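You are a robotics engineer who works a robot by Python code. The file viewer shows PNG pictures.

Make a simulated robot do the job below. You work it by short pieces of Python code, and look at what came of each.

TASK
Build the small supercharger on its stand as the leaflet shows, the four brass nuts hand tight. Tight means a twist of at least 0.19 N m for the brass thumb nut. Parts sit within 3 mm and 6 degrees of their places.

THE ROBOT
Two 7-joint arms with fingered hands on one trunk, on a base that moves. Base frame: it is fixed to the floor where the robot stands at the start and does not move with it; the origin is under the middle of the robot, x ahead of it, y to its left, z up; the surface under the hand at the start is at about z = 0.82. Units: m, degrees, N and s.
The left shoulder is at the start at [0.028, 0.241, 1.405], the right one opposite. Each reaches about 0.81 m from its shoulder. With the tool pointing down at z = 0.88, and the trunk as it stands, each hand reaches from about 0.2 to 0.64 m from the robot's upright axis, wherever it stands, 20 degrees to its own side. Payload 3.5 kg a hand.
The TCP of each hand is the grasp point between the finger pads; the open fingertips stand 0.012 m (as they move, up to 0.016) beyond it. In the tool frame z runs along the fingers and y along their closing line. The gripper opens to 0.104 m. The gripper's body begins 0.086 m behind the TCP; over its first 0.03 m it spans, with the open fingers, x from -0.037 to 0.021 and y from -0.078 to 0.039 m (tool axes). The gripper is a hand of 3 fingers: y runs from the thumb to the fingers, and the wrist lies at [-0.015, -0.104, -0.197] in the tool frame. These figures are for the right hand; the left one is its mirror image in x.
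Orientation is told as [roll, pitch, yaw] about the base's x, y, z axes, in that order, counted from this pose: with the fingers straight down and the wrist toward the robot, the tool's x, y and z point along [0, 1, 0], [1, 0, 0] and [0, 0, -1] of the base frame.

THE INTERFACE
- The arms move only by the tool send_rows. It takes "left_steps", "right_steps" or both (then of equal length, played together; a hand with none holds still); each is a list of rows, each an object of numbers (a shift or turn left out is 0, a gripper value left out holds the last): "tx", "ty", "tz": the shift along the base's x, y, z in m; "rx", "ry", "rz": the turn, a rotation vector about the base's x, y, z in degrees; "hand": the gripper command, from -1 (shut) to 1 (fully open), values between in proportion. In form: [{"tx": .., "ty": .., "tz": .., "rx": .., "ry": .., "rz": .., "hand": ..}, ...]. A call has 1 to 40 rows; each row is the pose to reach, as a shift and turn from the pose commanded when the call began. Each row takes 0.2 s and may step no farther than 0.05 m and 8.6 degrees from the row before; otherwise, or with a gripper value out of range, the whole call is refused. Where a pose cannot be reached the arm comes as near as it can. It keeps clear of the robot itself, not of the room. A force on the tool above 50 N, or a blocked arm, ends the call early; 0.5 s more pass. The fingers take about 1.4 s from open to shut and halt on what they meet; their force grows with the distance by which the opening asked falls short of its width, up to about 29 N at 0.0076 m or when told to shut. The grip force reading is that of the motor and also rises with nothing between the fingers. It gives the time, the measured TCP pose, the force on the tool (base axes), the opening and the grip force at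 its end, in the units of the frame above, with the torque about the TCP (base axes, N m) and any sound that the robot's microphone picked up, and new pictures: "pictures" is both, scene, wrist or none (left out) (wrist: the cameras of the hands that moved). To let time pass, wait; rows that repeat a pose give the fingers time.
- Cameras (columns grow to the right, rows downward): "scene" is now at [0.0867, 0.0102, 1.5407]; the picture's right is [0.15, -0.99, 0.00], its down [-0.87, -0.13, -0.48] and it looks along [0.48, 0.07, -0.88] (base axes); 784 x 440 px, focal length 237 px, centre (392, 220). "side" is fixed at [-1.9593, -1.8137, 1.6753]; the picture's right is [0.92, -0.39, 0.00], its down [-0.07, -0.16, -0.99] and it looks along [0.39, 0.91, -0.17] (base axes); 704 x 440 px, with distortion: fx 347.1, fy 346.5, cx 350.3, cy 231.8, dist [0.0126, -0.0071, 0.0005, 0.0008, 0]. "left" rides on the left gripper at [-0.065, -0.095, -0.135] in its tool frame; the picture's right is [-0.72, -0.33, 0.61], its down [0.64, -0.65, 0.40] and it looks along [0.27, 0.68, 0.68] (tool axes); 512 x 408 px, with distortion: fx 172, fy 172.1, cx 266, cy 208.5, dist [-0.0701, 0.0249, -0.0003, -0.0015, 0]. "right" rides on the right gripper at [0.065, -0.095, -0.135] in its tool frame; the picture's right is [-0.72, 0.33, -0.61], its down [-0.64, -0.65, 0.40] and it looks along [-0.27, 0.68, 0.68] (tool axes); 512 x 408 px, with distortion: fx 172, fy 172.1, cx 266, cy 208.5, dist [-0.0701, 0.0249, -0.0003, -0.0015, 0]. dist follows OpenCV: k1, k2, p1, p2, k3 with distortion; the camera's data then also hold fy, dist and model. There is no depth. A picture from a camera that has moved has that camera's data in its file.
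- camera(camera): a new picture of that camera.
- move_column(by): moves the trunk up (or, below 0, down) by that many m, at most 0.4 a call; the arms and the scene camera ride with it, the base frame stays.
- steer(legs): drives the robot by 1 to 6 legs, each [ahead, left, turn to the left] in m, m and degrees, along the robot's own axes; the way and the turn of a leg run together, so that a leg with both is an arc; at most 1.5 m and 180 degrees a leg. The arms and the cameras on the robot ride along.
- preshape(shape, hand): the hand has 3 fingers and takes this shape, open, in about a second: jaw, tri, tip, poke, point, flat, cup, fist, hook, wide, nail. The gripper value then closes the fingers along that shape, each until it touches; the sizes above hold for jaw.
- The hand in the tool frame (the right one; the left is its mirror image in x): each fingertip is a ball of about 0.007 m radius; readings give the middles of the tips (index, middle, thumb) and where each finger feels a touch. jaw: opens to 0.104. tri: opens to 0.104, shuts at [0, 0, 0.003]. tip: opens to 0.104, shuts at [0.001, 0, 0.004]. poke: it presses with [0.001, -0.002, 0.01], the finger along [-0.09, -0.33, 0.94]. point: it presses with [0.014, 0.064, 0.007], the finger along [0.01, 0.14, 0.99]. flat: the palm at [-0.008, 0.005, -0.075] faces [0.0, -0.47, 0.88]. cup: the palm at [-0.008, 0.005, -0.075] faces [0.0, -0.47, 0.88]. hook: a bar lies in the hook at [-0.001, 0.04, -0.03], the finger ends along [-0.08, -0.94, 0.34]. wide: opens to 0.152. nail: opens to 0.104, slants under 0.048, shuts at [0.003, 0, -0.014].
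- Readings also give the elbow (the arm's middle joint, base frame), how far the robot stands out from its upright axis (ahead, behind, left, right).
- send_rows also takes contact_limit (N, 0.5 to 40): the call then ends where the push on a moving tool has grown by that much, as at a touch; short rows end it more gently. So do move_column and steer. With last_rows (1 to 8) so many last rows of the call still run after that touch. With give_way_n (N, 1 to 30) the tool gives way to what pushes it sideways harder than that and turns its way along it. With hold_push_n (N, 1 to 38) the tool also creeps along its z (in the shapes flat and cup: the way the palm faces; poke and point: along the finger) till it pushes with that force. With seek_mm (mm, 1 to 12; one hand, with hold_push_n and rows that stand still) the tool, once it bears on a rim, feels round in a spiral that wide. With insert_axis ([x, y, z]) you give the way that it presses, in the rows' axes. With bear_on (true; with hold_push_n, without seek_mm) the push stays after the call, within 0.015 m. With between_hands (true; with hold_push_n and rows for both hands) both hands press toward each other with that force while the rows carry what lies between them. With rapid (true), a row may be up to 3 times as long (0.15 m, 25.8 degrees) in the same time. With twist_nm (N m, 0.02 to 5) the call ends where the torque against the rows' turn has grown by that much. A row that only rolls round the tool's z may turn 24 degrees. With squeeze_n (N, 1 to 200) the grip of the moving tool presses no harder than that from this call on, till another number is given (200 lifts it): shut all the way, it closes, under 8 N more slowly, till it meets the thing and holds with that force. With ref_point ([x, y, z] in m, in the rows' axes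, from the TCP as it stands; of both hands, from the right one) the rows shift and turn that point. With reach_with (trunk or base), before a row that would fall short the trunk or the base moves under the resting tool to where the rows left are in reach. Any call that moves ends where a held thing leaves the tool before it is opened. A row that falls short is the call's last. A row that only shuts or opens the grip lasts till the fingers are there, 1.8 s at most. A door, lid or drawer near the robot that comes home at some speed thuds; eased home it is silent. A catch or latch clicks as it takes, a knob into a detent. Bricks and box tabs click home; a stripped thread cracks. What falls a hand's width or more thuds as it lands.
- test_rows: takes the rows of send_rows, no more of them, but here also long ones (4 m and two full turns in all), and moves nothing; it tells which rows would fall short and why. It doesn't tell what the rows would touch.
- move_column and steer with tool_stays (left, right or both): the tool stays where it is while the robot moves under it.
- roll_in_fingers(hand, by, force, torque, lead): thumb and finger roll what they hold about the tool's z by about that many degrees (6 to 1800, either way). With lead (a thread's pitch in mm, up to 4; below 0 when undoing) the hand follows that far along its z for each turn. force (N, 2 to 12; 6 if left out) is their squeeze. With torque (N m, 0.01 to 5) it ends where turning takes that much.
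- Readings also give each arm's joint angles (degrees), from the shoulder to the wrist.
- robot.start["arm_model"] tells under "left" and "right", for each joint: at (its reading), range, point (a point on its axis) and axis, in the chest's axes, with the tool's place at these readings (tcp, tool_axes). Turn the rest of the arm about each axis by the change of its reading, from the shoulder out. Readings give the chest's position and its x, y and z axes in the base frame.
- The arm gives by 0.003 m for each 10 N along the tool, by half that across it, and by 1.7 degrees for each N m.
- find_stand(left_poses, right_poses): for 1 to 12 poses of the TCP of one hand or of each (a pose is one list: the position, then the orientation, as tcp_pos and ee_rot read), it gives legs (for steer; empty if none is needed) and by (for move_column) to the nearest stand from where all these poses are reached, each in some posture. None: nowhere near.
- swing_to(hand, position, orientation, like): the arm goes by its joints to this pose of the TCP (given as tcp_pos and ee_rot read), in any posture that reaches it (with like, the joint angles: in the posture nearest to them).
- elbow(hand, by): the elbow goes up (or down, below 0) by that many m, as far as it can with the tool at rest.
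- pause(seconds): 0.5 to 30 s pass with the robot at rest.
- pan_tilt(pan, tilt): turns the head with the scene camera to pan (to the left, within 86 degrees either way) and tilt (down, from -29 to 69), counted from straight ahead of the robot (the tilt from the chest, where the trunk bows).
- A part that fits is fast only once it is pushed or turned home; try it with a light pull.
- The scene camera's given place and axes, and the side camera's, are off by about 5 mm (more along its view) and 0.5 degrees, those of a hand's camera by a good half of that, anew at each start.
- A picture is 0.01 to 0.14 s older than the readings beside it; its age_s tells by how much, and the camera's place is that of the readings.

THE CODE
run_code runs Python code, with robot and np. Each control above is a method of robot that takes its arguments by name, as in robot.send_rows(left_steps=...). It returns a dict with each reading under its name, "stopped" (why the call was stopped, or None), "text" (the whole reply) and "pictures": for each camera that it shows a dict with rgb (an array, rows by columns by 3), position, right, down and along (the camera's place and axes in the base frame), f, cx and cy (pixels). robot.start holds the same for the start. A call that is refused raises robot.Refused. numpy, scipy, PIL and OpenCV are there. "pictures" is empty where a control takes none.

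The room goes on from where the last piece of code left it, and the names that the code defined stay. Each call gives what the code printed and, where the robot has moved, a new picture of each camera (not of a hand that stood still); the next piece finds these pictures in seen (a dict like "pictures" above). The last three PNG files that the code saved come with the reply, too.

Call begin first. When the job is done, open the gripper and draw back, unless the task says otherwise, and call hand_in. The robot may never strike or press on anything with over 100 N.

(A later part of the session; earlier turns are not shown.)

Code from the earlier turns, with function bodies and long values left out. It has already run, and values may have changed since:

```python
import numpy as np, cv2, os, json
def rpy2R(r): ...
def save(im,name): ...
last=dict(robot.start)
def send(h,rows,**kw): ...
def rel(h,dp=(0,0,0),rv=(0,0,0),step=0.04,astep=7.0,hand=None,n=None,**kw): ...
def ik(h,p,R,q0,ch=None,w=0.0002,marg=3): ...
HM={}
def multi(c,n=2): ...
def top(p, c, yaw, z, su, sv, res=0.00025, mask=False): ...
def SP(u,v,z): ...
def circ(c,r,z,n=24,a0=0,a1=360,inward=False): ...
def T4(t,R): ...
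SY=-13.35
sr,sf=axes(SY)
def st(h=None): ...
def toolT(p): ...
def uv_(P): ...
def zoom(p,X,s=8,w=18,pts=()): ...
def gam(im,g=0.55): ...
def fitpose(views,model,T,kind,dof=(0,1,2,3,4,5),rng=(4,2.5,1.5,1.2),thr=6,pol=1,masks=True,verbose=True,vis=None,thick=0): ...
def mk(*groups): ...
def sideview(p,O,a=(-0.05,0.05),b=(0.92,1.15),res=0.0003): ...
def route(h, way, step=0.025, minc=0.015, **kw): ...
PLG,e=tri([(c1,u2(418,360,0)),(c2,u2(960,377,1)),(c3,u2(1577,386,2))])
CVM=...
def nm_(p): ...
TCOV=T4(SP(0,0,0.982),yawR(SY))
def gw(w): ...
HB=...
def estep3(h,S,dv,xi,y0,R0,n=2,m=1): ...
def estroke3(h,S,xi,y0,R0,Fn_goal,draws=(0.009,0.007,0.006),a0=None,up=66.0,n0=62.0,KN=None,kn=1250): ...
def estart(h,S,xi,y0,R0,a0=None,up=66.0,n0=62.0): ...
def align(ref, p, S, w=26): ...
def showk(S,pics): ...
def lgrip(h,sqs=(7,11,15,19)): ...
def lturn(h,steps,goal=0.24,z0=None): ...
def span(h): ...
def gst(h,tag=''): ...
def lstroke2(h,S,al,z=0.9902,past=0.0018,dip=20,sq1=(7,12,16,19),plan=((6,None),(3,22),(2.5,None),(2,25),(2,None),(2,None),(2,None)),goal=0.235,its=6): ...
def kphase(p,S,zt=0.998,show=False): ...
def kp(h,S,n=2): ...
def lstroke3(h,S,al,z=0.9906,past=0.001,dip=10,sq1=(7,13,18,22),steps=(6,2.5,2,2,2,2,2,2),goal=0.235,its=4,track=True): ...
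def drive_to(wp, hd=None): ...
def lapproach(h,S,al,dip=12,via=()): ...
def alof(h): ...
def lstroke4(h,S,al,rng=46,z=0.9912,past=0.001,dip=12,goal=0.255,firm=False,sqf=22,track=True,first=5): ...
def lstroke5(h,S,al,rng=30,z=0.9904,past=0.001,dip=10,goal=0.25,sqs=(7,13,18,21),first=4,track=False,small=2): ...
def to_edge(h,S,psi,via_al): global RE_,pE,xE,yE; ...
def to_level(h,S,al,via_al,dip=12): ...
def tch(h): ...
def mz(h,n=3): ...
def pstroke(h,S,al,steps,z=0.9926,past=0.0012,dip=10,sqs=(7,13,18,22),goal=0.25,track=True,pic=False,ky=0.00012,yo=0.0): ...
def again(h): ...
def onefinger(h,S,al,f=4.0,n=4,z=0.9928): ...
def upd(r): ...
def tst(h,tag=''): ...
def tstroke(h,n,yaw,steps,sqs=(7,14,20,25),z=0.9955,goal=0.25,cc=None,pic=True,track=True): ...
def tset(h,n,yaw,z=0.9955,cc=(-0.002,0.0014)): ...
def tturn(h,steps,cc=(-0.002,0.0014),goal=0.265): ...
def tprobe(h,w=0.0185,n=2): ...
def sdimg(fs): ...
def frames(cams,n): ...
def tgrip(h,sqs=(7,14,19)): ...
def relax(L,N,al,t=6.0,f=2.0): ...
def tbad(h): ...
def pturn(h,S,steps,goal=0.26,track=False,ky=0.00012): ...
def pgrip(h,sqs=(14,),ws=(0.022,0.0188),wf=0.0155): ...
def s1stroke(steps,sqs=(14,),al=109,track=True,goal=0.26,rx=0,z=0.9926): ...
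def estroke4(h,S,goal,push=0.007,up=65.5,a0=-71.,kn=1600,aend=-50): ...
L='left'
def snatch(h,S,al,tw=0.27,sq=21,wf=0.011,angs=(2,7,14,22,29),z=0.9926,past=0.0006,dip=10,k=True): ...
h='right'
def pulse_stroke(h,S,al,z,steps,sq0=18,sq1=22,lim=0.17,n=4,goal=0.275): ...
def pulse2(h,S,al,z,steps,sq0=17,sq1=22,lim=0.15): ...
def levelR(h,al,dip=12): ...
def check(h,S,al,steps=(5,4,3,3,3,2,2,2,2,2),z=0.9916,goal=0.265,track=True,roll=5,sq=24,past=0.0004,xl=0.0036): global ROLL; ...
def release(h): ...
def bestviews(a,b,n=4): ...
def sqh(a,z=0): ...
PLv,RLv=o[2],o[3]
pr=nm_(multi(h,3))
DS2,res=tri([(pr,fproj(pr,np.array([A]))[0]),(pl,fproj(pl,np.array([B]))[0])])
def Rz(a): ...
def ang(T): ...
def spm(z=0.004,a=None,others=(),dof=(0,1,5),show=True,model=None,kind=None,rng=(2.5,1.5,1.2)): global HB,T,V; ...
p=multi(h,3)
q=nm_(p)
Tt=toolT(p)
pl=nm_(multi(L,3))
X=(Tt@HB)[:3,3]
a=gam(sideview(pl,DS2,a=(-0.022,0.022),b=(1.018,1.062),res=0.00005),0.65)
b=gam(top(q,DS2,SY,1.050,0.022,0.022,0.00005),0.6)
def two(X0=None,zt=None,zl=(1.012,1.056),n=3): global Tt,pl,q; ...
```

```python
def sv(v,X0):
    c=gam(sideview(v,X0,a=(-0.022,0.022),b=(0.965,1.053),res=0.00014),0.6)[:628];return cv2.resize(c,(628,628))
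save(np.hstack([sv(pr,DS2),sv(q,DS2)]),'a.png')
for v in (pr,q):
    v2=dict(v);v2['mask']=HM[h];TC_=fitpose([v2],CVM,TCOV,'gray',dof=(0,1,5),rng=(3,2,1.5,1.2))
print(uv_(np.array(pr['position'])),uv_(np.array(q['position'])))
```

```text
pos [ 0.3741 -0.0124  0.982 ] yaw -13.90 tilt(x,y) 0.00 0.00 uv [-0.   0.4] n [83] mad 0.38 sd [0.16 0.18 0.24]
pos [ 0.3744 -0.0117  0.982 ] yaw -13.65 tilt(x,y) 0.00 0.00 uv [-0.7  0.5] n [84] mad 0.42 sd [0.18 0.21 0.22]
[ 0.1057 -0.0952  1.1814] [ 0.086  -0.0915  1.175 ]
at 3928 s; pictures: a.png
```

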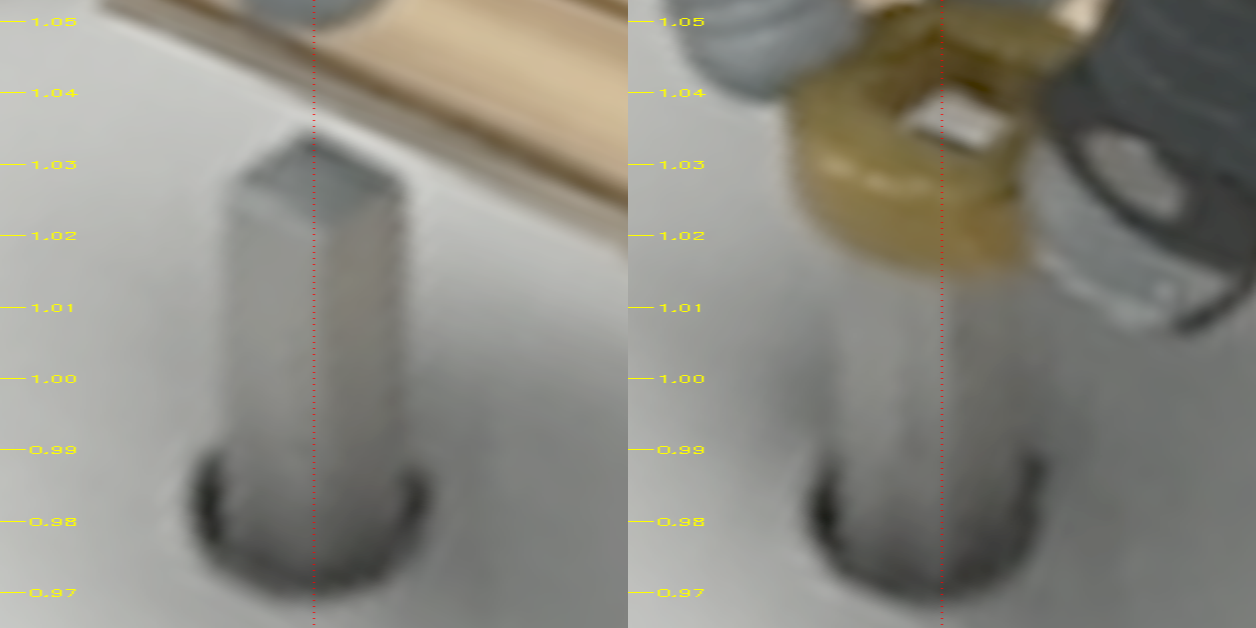

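```python
def nudge(h,tg,its=6,tol=0.0004,g0=0.8):
    for i in range(its+1):
        Tn=toolT(multi(h,1));e=tg-Tn[:3,3]
        if (np.linalg.norm(e[:2])<tol and abs(e[2])<0.001) or i==its: break
        rel(h,e*(g0 if i==0 else 0.6))
    print('nudge err',(e*1000).round(1),i);return Tn
tg=Tt[:3,3]+sr*-0.0019+sf*-0.0005+[0,0,-0.0005]
nudge(h,tg);two()
```

```text
nudge err [ 0.5  0.2 -0.2] 6
TCP [  24.8    2.9 1044.6] zt 1.0396
right [0.3704, -0.0376, 1.0441] [0.1, 0.2, 54.1] F [0.0, -0.2, -0.3] Fm None M [-0.01, -0.01, -0.02] w 0.0091 g 8.5 touch [[0.0097, 0.0087, 0.0048], [-0.0057, 0.0077, 0.004], [0.0006, -0.0117, 0.0041]] q [66, 38, -92, 118, 44, -53, 35] stop None
at 3931 s; pictures: scene, side, a.png
```

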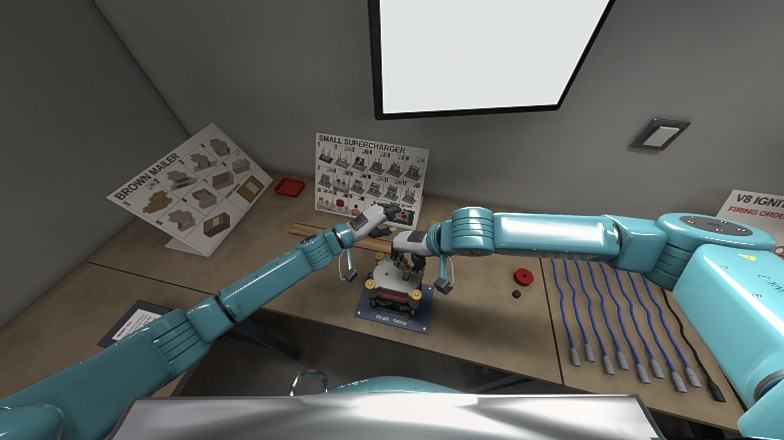

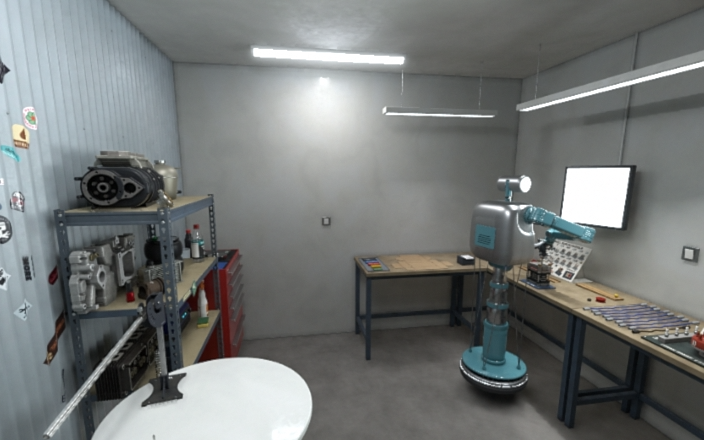

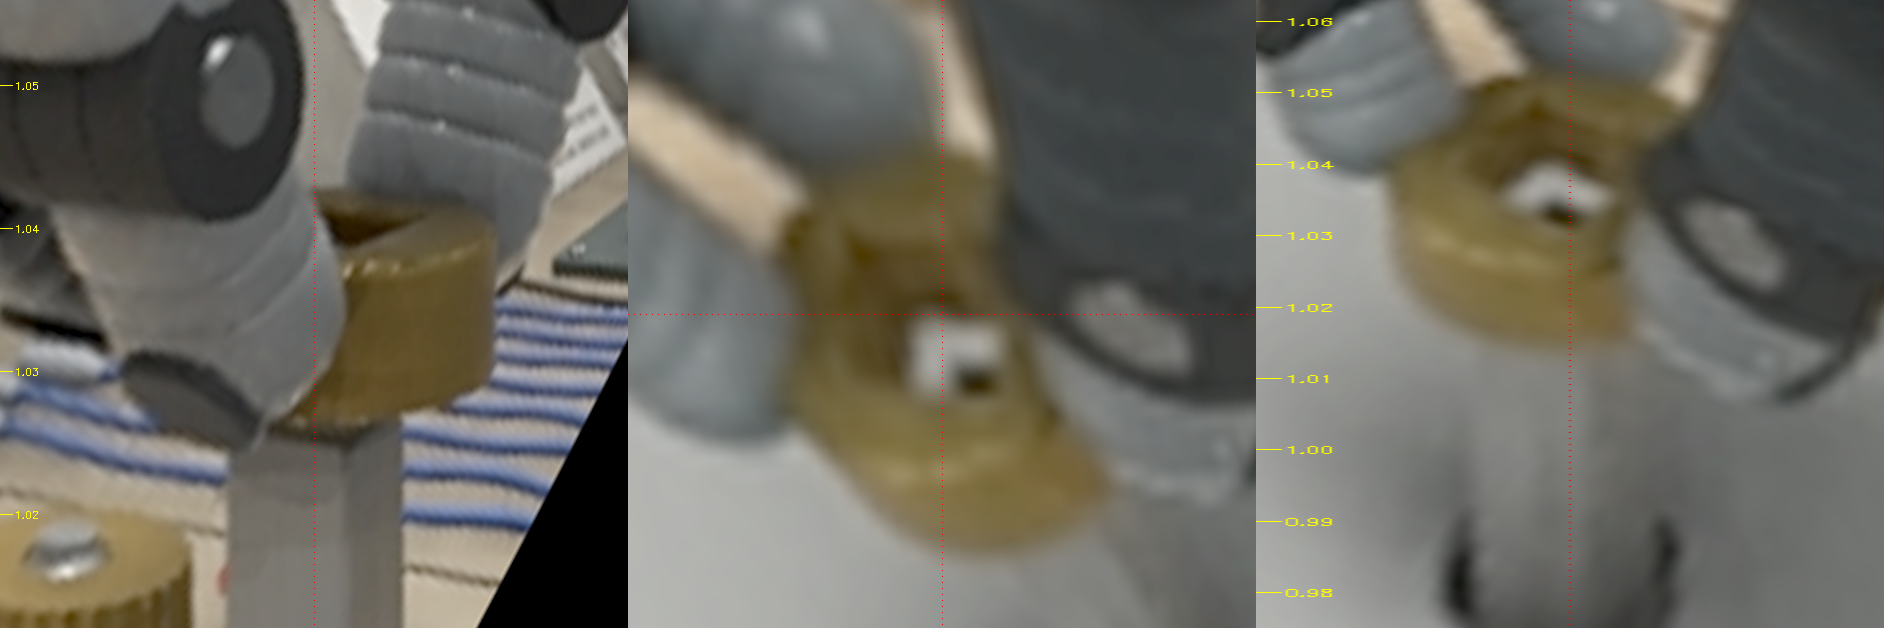

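```python
tg=Tt[:3,3]+sf*0.0007+[0,0,-0.0012]
nudge(h,tg,its=3)
rel(h,[0,0,-0.008],step=0.001,contact_limit=2.0);st(h)
two(zl=(1.004,1.048))
```

```text
nudge err [ 0.8 -0.1 -0.7] 3
right [0.3717, -0.0365, 1.0363] [0.1, 0.2, 54.1] F [0.0, 0.9, 0.6] Fm None M [-0.01, 0.0, 0.02] w 0.0092 g 8.1 touch [[0.009, 0.0086, 0.0049], [-0.0055, 0.0066, 0.004], [0.0006, -0.0108, 0.004]] q [65, 38, -92, 117, 43, -52, 35] stop None
TCP [  24.5    3.5 1036.7] zt 1.0317
right [0.3717, -0.0365, 1.0363] [0.1, 0.2, 54.1] F [0.0, 0.9, 0.6] Fm None M [-0.01, 0.0, 0.02] w 0.0092 g 8.1 touch [[0.009, 0.0086, 0.0049], [-0.0055, 0.0066, 0.004], [0.0006, -0.0108, 0.004]] q [65, 38, -92, 117, 43, -52, 35] stop None
at 3934 s; pictures: scene, right, side, a.png
```

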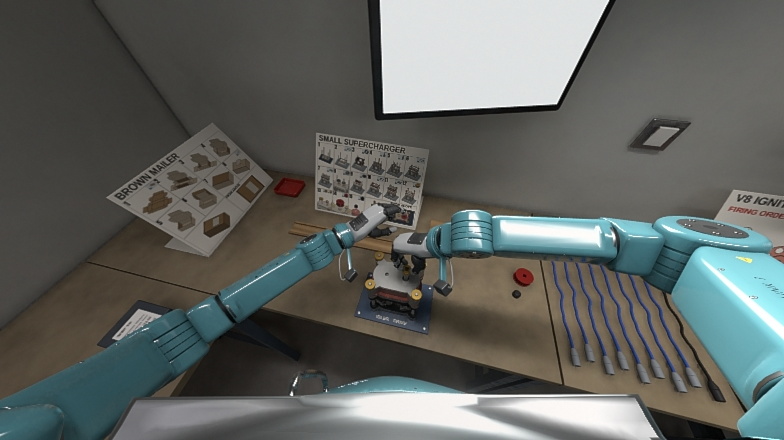

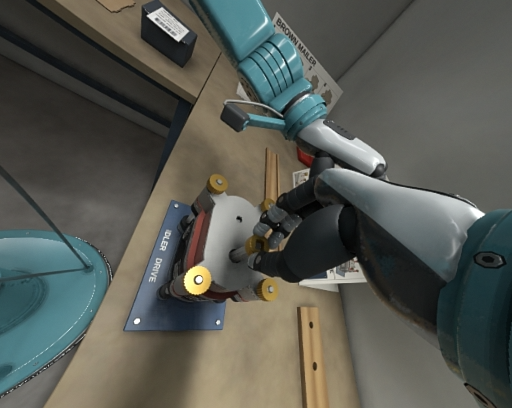

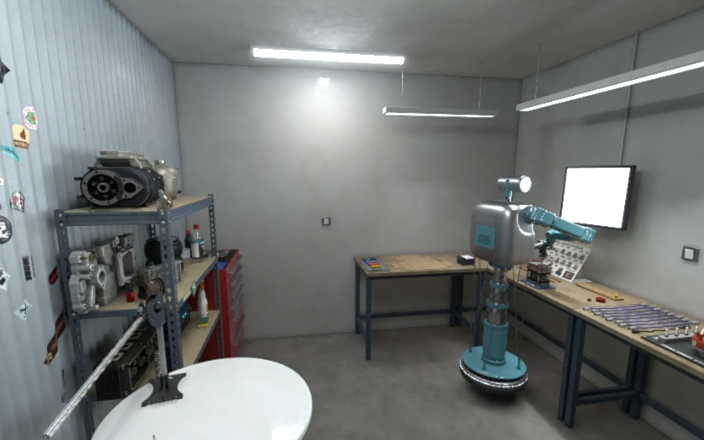

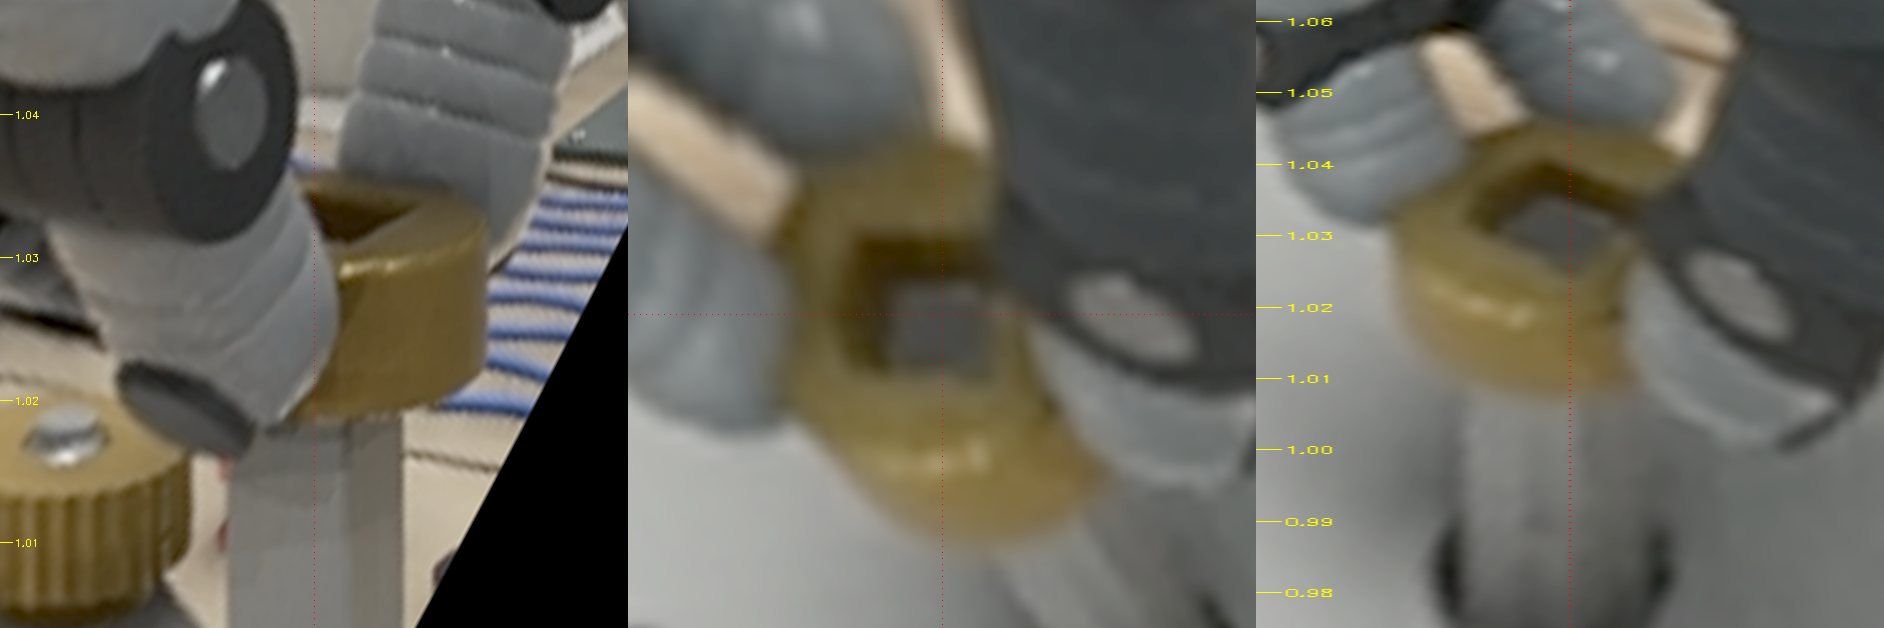

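```python
rel(h,[0,0,-0.012],step=0.002,contact_limit=3.0);st(h)
if not last['stopped']:
    Tn=toolT(multi(h,1));e=Tt[:3,3]-Tn[:3,3];print(e*1000)
    rel(h,np.r_[e[:2]*0.6,0.998-Tn[2,3]],step=0.003,contact_limit=3.0);st(h)
two(zl=(0.975,1.019))
```

```text
right [0.3714, -0.0378, 1.0239] [0.1, 0.2, 54.1] F [0.9, -0.3, 0.7] Fm None M [0.01, 0.01, 0.04] w 0.0095 g 7.5 touch [[0.0091, 0.0088, 0.0052], [-0.0059, 0.0077, 0.004], [0.0013, -0.0112, 0.0039]] q [64, 37, -92, 115, 42, -51, 35] stop None
[-0.0284  0.475  12.5134]
right [0.3708, -0.0365, 0.9984] [0.2, 0.3, 54.1] F [-0.5, 0.9, -0.2] Fm None M [0.02, -0.01, 0.03] w 0.0095 g 7.6 touch [[0.0087, 0.0092, 0.0051], [-0.0056, 0.007, 0.0034], [0.0017, -0.0111, 0.0037]] q [61, 36, -94, 112, 39, -47, 35] stop None
TCP [ 24.7   3.4 998.5] zt 0.9935
right [0.3708, -0.0365, 0.9984] [0.2, 0.3, 54.1] F [-0.5, 0.9, -0.2] Fm None M [0.02, -0.01, 0.03] w 0.0095 g 7.6 touch [[0.0087, 0.0092, 0.0051], [-0.0056, 0.007, 0.0034], [0.0017, -0.0111, 0.0037]] q [61, 36, -94, 112, 39, -47, 35] stop None
at 3938 s; pictures: scene, right, side, a.png
```

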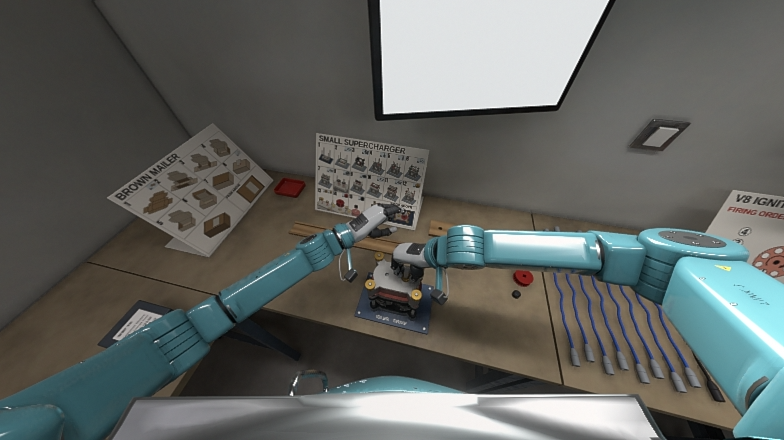

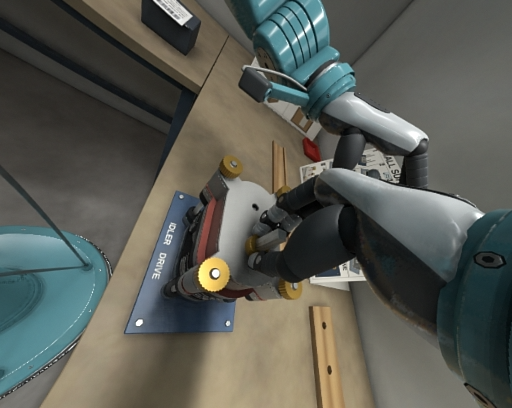

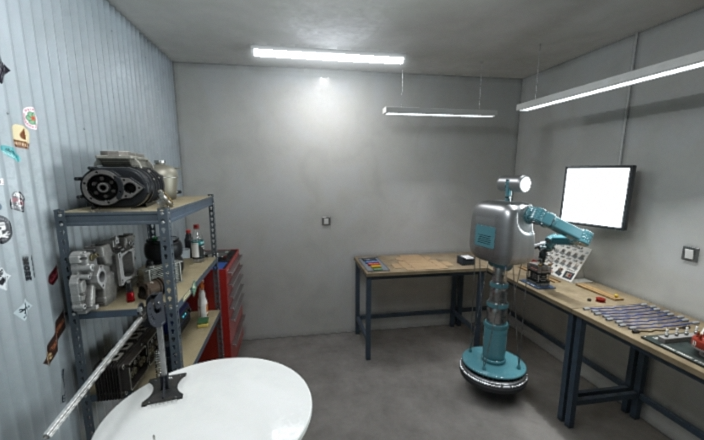

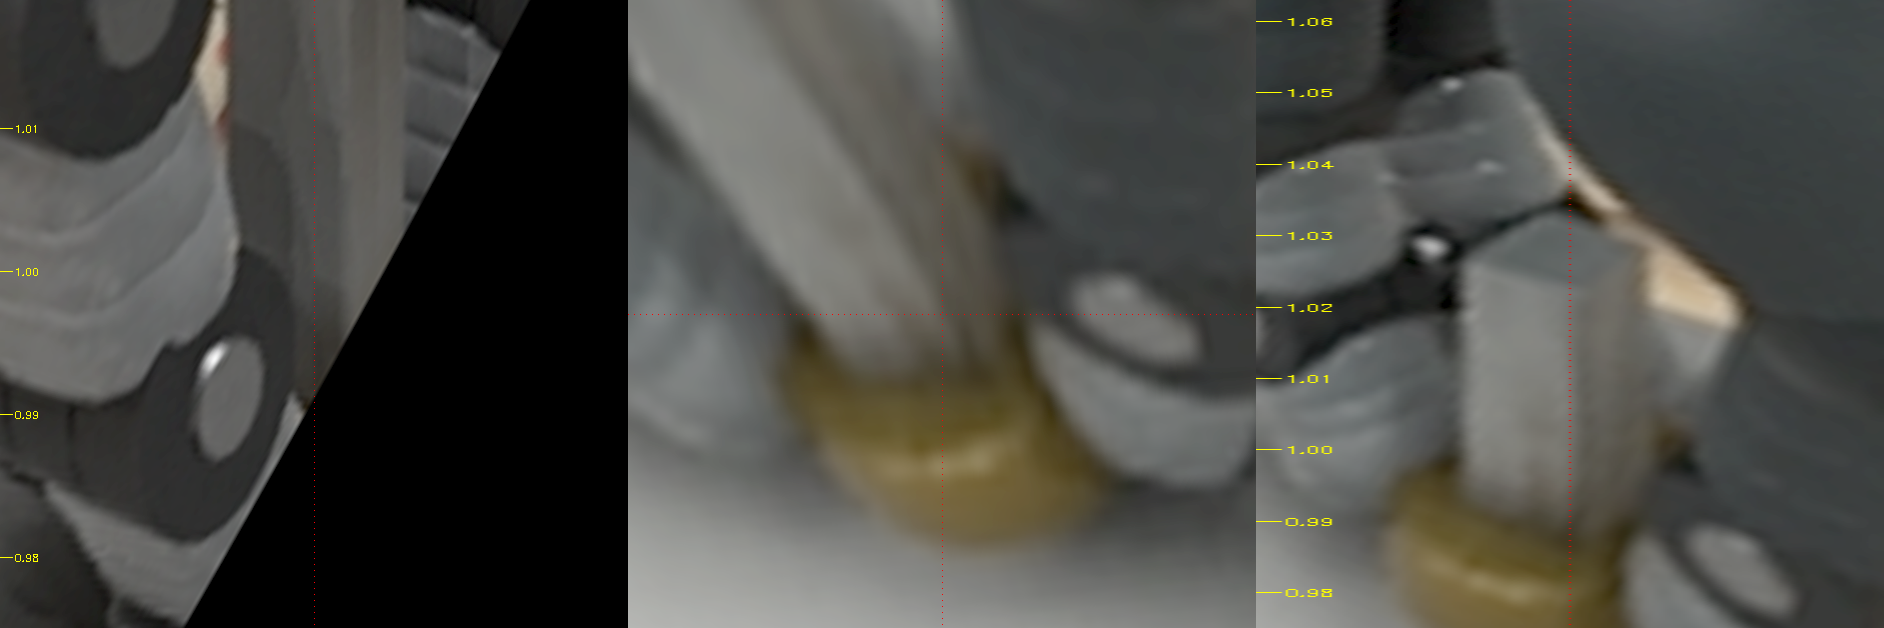

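```python
rel(h,[0,0,-0.002],step=0.001,contact_limit=2.0);st(h)
send(h,[{'hand':gw(0.032)}]*3);st(h)
rel(h,[0,0,0.055],step=0.008,contact_limit=4);st(h)
p=multi(h,3);q=nm_(p);pl=nm_(multi(L,3))
a=gam(sideview(pl,DS2,a=(-0.03,0.03),b=(0.97,1.03),res=0.00007),0.65)[:850,:850]
b=gam(zoom(q,np.r_[DS2[:2],0.995],s=10,w=42),0.7)
save(np.hstack([a[:840],b[:840]]),'a.png')
```

```text
right [0.3711, -0.0371, 0.9965] [0.2, 0.2, 54.1] F [0.3, -0.1, 0.5] Fm None M [-0.02, -0.02, 0.01] w 0.0095 g 8.2 touch [[0.0093, 0.0082, 0.0048], [-0.0056, 0.0071, 0.0038], [0.0014, -0.0106, 0.0041]] q [61, 36, -94, 112, 39, -47, 35] stop None
right [0.3712, -0.0371, 0.9966] [0.1, 0.2, 54.1] F [-0.4, -0.5, -0.3] Fm [0.04, 0.1, 0.18] M [0.0, 0.01, -0.02] w 0.0317 g 0.0 touch None q [61, 36, -94, 112, 39, -47, 35] stop None
right [0.3719, -0.0369, 1.0506] [0.1, 0.2, 54.1] F [0.3, 0.5, 0.3] Fm None M [0.0, 0.01, 0.0] w 0.0317 g 0.1 touch None q [66, 38, -91, 118, 45, -53, 35] stop None
at 3943 s; pictures: scene, right, side, a.png
```

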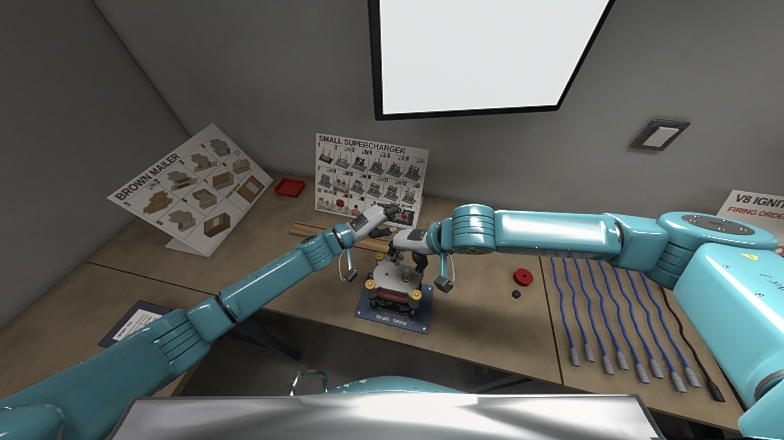

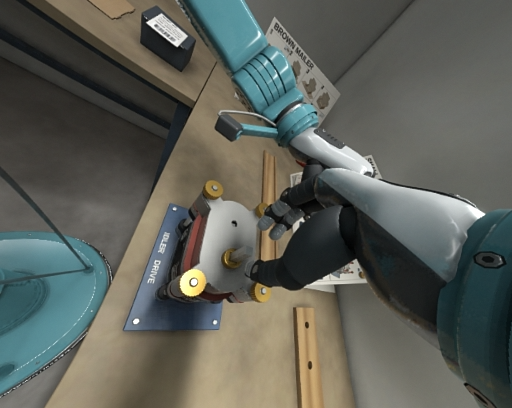

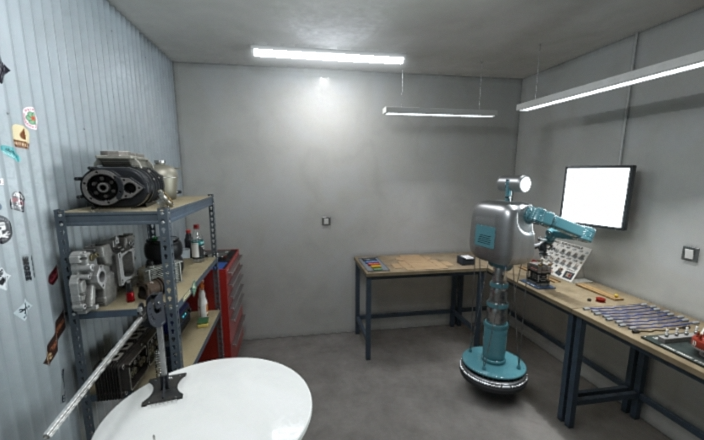

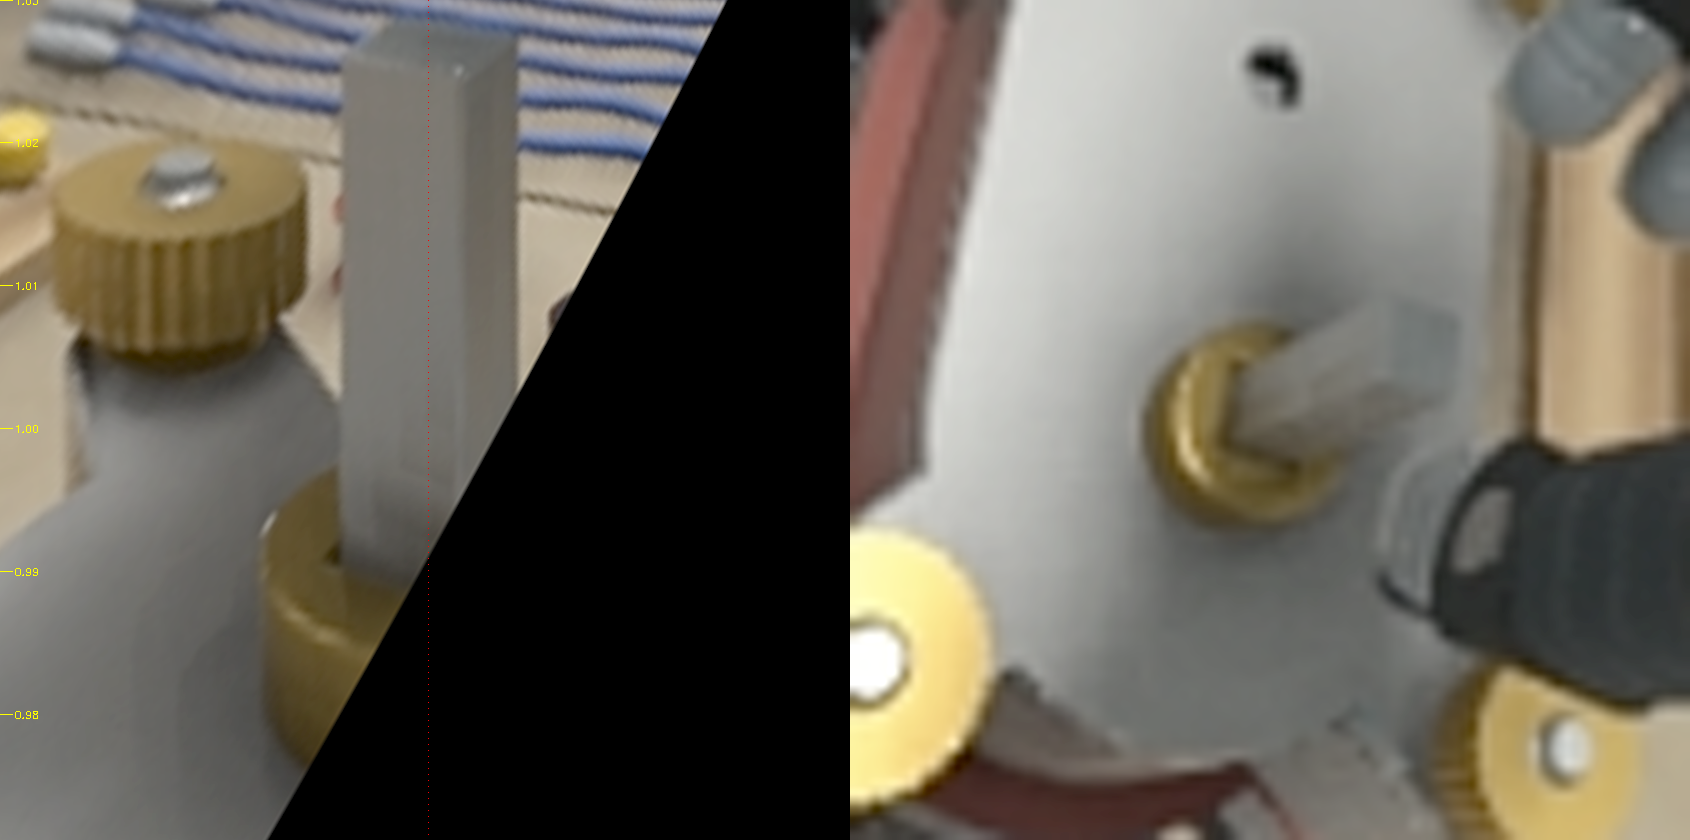

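```python
HP=SP(-0.0245,0,0.982);print(PLG,last['chest position'])
for y1 in (-30,-15,0,15):
    q_,e=ik(h,np.r_[PLG[:2],0.847],rpy2R([0,0,y1]),np.array([20,45,-50,50,20,-20,40.]));print('pick',y1,q_.round(),round(e,4))
for y2 in (-10,0,10,20,30):
  for z in (1.06,0.995):
    q_,e=ik(h,np.r_[HP[:2],z],rpy2R([0,0,y2]),np.array([45,26,-74,123,16,-93,68.]));print('place',y2,z,q_.round(),round(e,4))
```

```text
[ 0.5855 -0.4433  0.8506] [0.0058, 0.0026, 1.3936]
pick -30 [ 50.  21. -56.  11.  36. -21.  41.] 0.0168
pick -15 [ 50.  23. -53.  11.  64. -17.  -1.] 0.0191
pick 0 [ 49.  24. -47.  11.  88. -21. -41.] 0.0266
pick 15 [ 49.  26. -42.  11.  97. -27. -66.] 0.038
place -10 1.06 [  45.    8.  -73.  110.    8. -110.   83.] 0.0
place -10 0.995 [  40.    9.  -77.  103.    3. -100.   85.] 0.0
place 0 1.06 [  46.   12.  -74.  113.   11. -104.   77.] 0.0
place 0 0.995 [ 41.  13. -78. 106.   5. -94.  79.] 0.0
place 10 1.06 [ 47.  16. -74. 115.  15. -97.  70.] 0.0
place 10 0.995 [ 42.  16. -78. 108.   8. -87.  71.] 0.0
place 20 1.06 [ 49.  19. -75. 117.  19. -89.  62.] 0.0
place 20 0.995 [ 44.  20. -79. 109.  13. -79.  63.] 0.0
place 30 1.06 [ 50.  22. -75. 117.  25. -82.  54.] 0.0
place 30 0.995 [ 46.  22. -80. 109.  18. -72.  55.] 0.0
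at 3943 s; pictures: none, as the robot has not moved
```

```python
ok=route(h,[(np.array([0.39,-0.16,1.07]),[0,0,40]),(np.array([0.50,-0.38,1.03]),[0,0,0])],step=0.03,minc=0.012);st(h)
ok2=route(L,[(PLv-sr*0.16+[0,0,0.11]-sf*0.03,RLv)],step=0.03,minc=0.025);st(L)
if ok and ok2:
    r=upd(robot.move_column(by=-0.11));print(r['stopped'],last['chest position']);st(h);st(L)
    upd(robot.preshape(shape='tip',hand=h));send(h,[{'hand':gw(0.036)}]*4)
    VG=[]
    for P,yw in [((0.56,-0.42,0.90),15),((0.58,-0.44,0.895),-15)]:
        if not route(h,[(np.array(P),[0,0,yw])],step=0.03,minc=0.02): continue
        st(h);VG.append(nm_(multi(h,3)))
    save(np.hstack([gam(zoom(v,PLG,s=14,w=28),0.7) for v in VG]),'a.png')
```

```text
worst (0.042, 'drive', 0, array([ 0.376, -0.068,  1.055]))
right [0.4974, -0.3813, 1.0298] [0.0, 0.3, 0.3] F [-0.1, -0.5, 0.2] Fm None M [0.03, 0.01, 0.01] w 0.0317 g 0.1 touch None q [64, 67, -85, 95, 50, -41, 46] stop None
worst (0.067, 'nuts', 3, array([0.496, 0.01 , 1.081]))
goto err [0.0041 0.0043 0.0004] [ 0.  -0.  -0.3]
left [0.4956, 0.1419, 1.17] [-4.1, -54.5, -51.0] F [-0.5, 0.7, 0.3] Fm None M [-0.02, 0.0, -0.03] w 0.0386 g 0.1 touch None q [35, 54, -51, 101, -11, 19, 72] stop None
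None [0.022, 0.0033, 1.2813]
right [0.4971, -0.38, 0.9209] [-0.3, 0.2, 0.0] F [-0.6, -0.2, 0.0] Fm None M [0.0, -0.02, -0.02] w 0.0317 g 0.1 touch None q [40, 66, -52, 100, 46, -50, 39] stop None
left [0.4971, 0.1447, 1.062] [-4.1, -54.5, -51.0] F [-0.3, 0.4, 0.2] Fm None M [0.01, 0.01, 0.01] w 0.0386 g 0.0 touch None q [37, 58, -54, 104, -1, 18, 63] stop None
worst (0.155, 'wall', 2, array([ 0.56, -0.42,  0.9 ]))
right [0.5611, -0.419, 0.9017] [0.4, -0.2, 14.9] F [0.7, 0.4, -0.6] Fm None M [-0.05, 0.0, 0.01] w 0.0372 g 0.1 touch None q [49, 55, -52, 69, 75, -43, -10] stop None
worst (0.129, 'wall', 2, array([ 0.58 , -0.44 ,  0.895]))
goto err [0.0011 0.0011 0.0029] [0.4 0.1 0. ]
right [0.5789, -0.4411, 0.8921] [-0.4, -0.2, -15.0] F [-0.6, 0.1, 0.6] Fm None M [0.02, 0.02, 0.01] w 0.0372 g 0.1 touch None q [49, 51, -52, 70, 43, -49, 36] stop None
at 3956 s; pictures: scene, right, left, side, a.png
```

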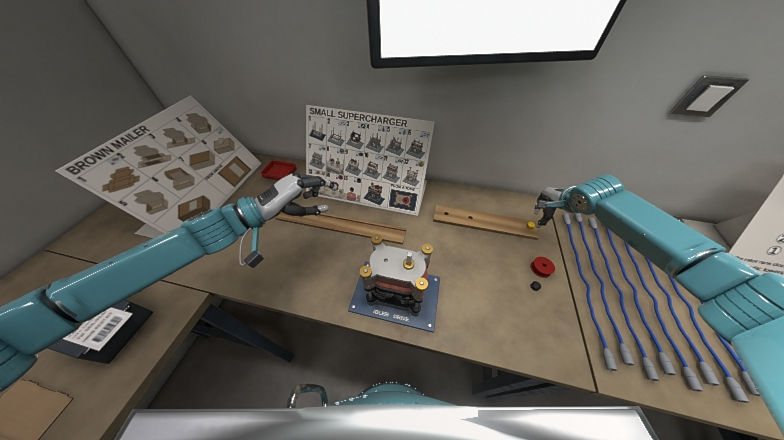

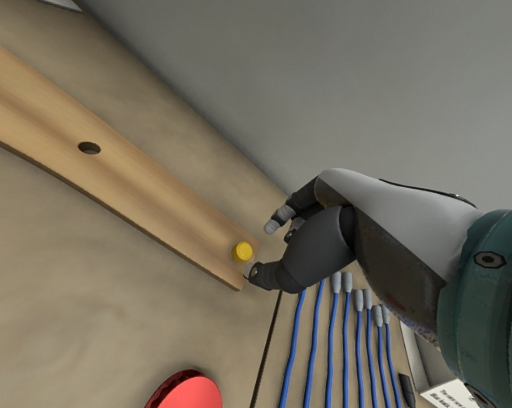

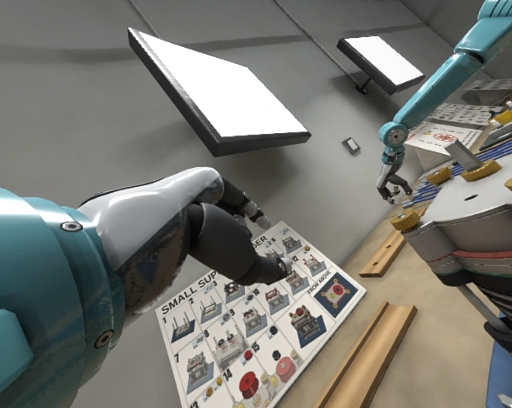

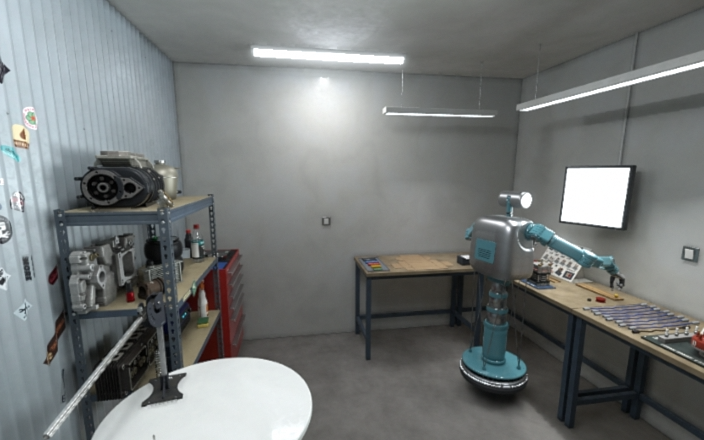

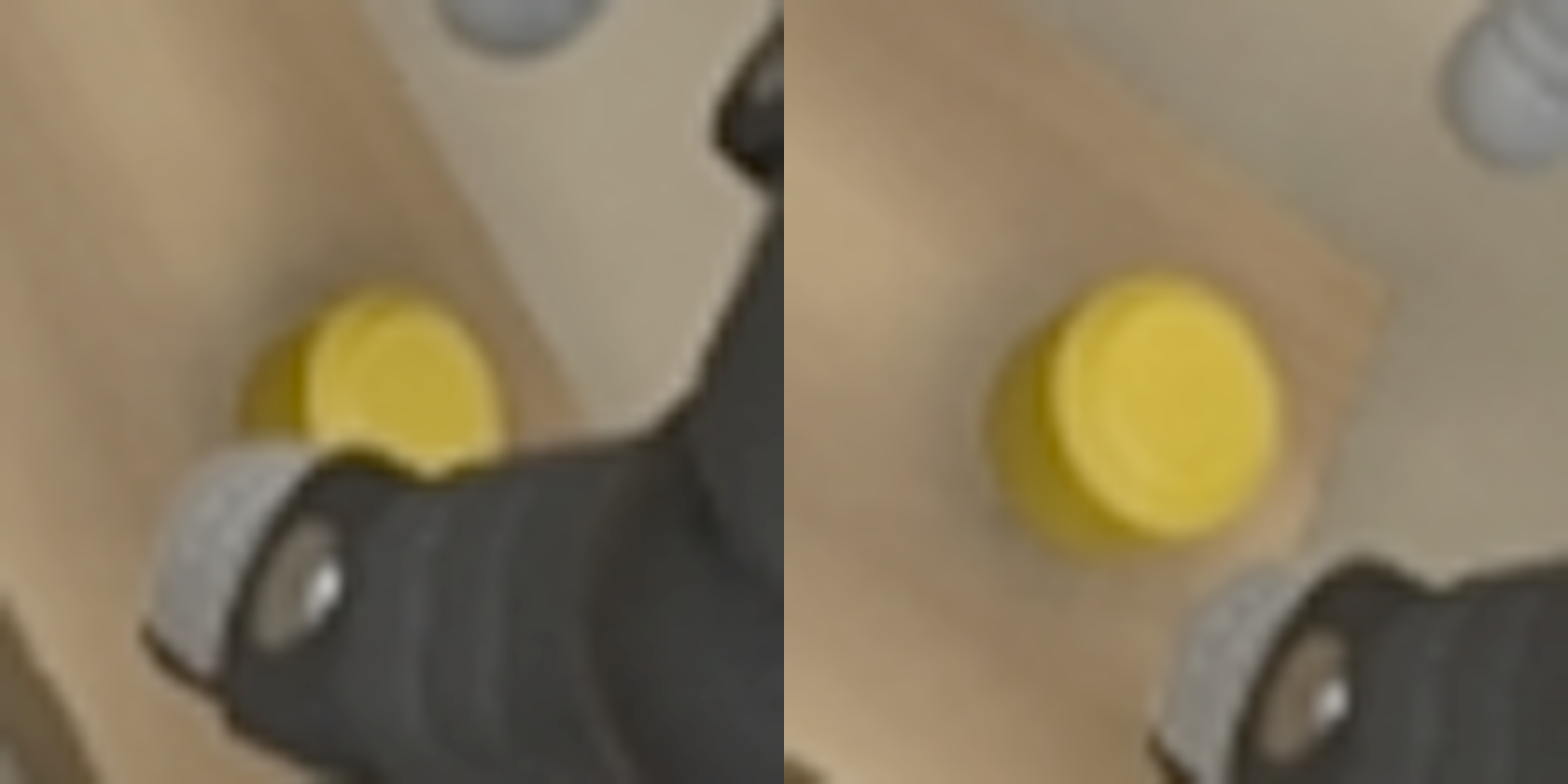

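```python
for P,yw in [((0.615,-0.455,0.885),-10),((0.59,-0.44,0.875),0)]:
    if not route(h,[(np.array(P),[0,0,yw])],step=0.03,minc=0.02): continue
    st(h);VG.append(nm_(multi(h,3)))
yel=lambda f:((f[...,0]+f[...,1])*0.5-f[...,2])/(f.sum(2)/3+15)*90
ims=[]
for r_,hh in ((0.011,0.012),(0.012,0.012)):
    PM=mk(([circ((0,0),r_,-hh/2,n=40)],hh,1))
    Tg=fitpose(VG[1:],PM,T4(np.r_[PLG[:2],0.847],np.eye(3)),yel,dof=(0,1,2),rng=(3,2,1.5,1.2),thr=4)
    ims.append(np.hstack([gam(zoom(v,Tg[:3,3],s=14,w=20,pts=fitpose.obs[i][1]+Tg[:3,3]),0.7) for i,v in enumerate(VG[1:])]))
save(np.vstack(ims),'a.png')
```

```text
worst (0.091, 'wall', 2, array([ 0.615, -0.455,  0.885]))
right [0.6141, -0.4543, 0.8849] [0.1, 0.1, -9.9] F [0.3, -0.5, 0.6] Fm None M [0.01, 0.02, 0.0] w 0.0372 g 0.1 touch None q [56, 43, -52, 49, 55, -43, 14] stop None
worst (0.106, 'wall', 2, array([ 0.602, -0.447,  0.88 ]))
goto err [-0.001  -0.0011 -0.0028] [ 0.2  0.  -0.1]
right [0.591, -0.4389, 0.8778] [-0.2, 0.0, 0.1] F [0.4, -0.5, -0.3] Fm None M [0.01, 0.0, 0.0] w 0.0377 g 0.1 touch None q [51, 48, -51, 58, 61, -42, 5] stop None
pos [ 0.5844 -0.4431  0.8501] yaw 90.00 tilt(x,y) 0.00 0.00 uv [370.5 304.5] n [22, 37, 32] mad 0.45 sd [0.48 0.53 1.11]
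pos [ 0.5836 -0.442   0.8538] yaw 90.00 tilt(x,y) 0.00 0.00 uv [369.6 303.5] n [27, 26, 22] mad 0.28 sd [0.29 0.34 0.72]
at 3958 s; pictures: scene, right, side, a.png
```

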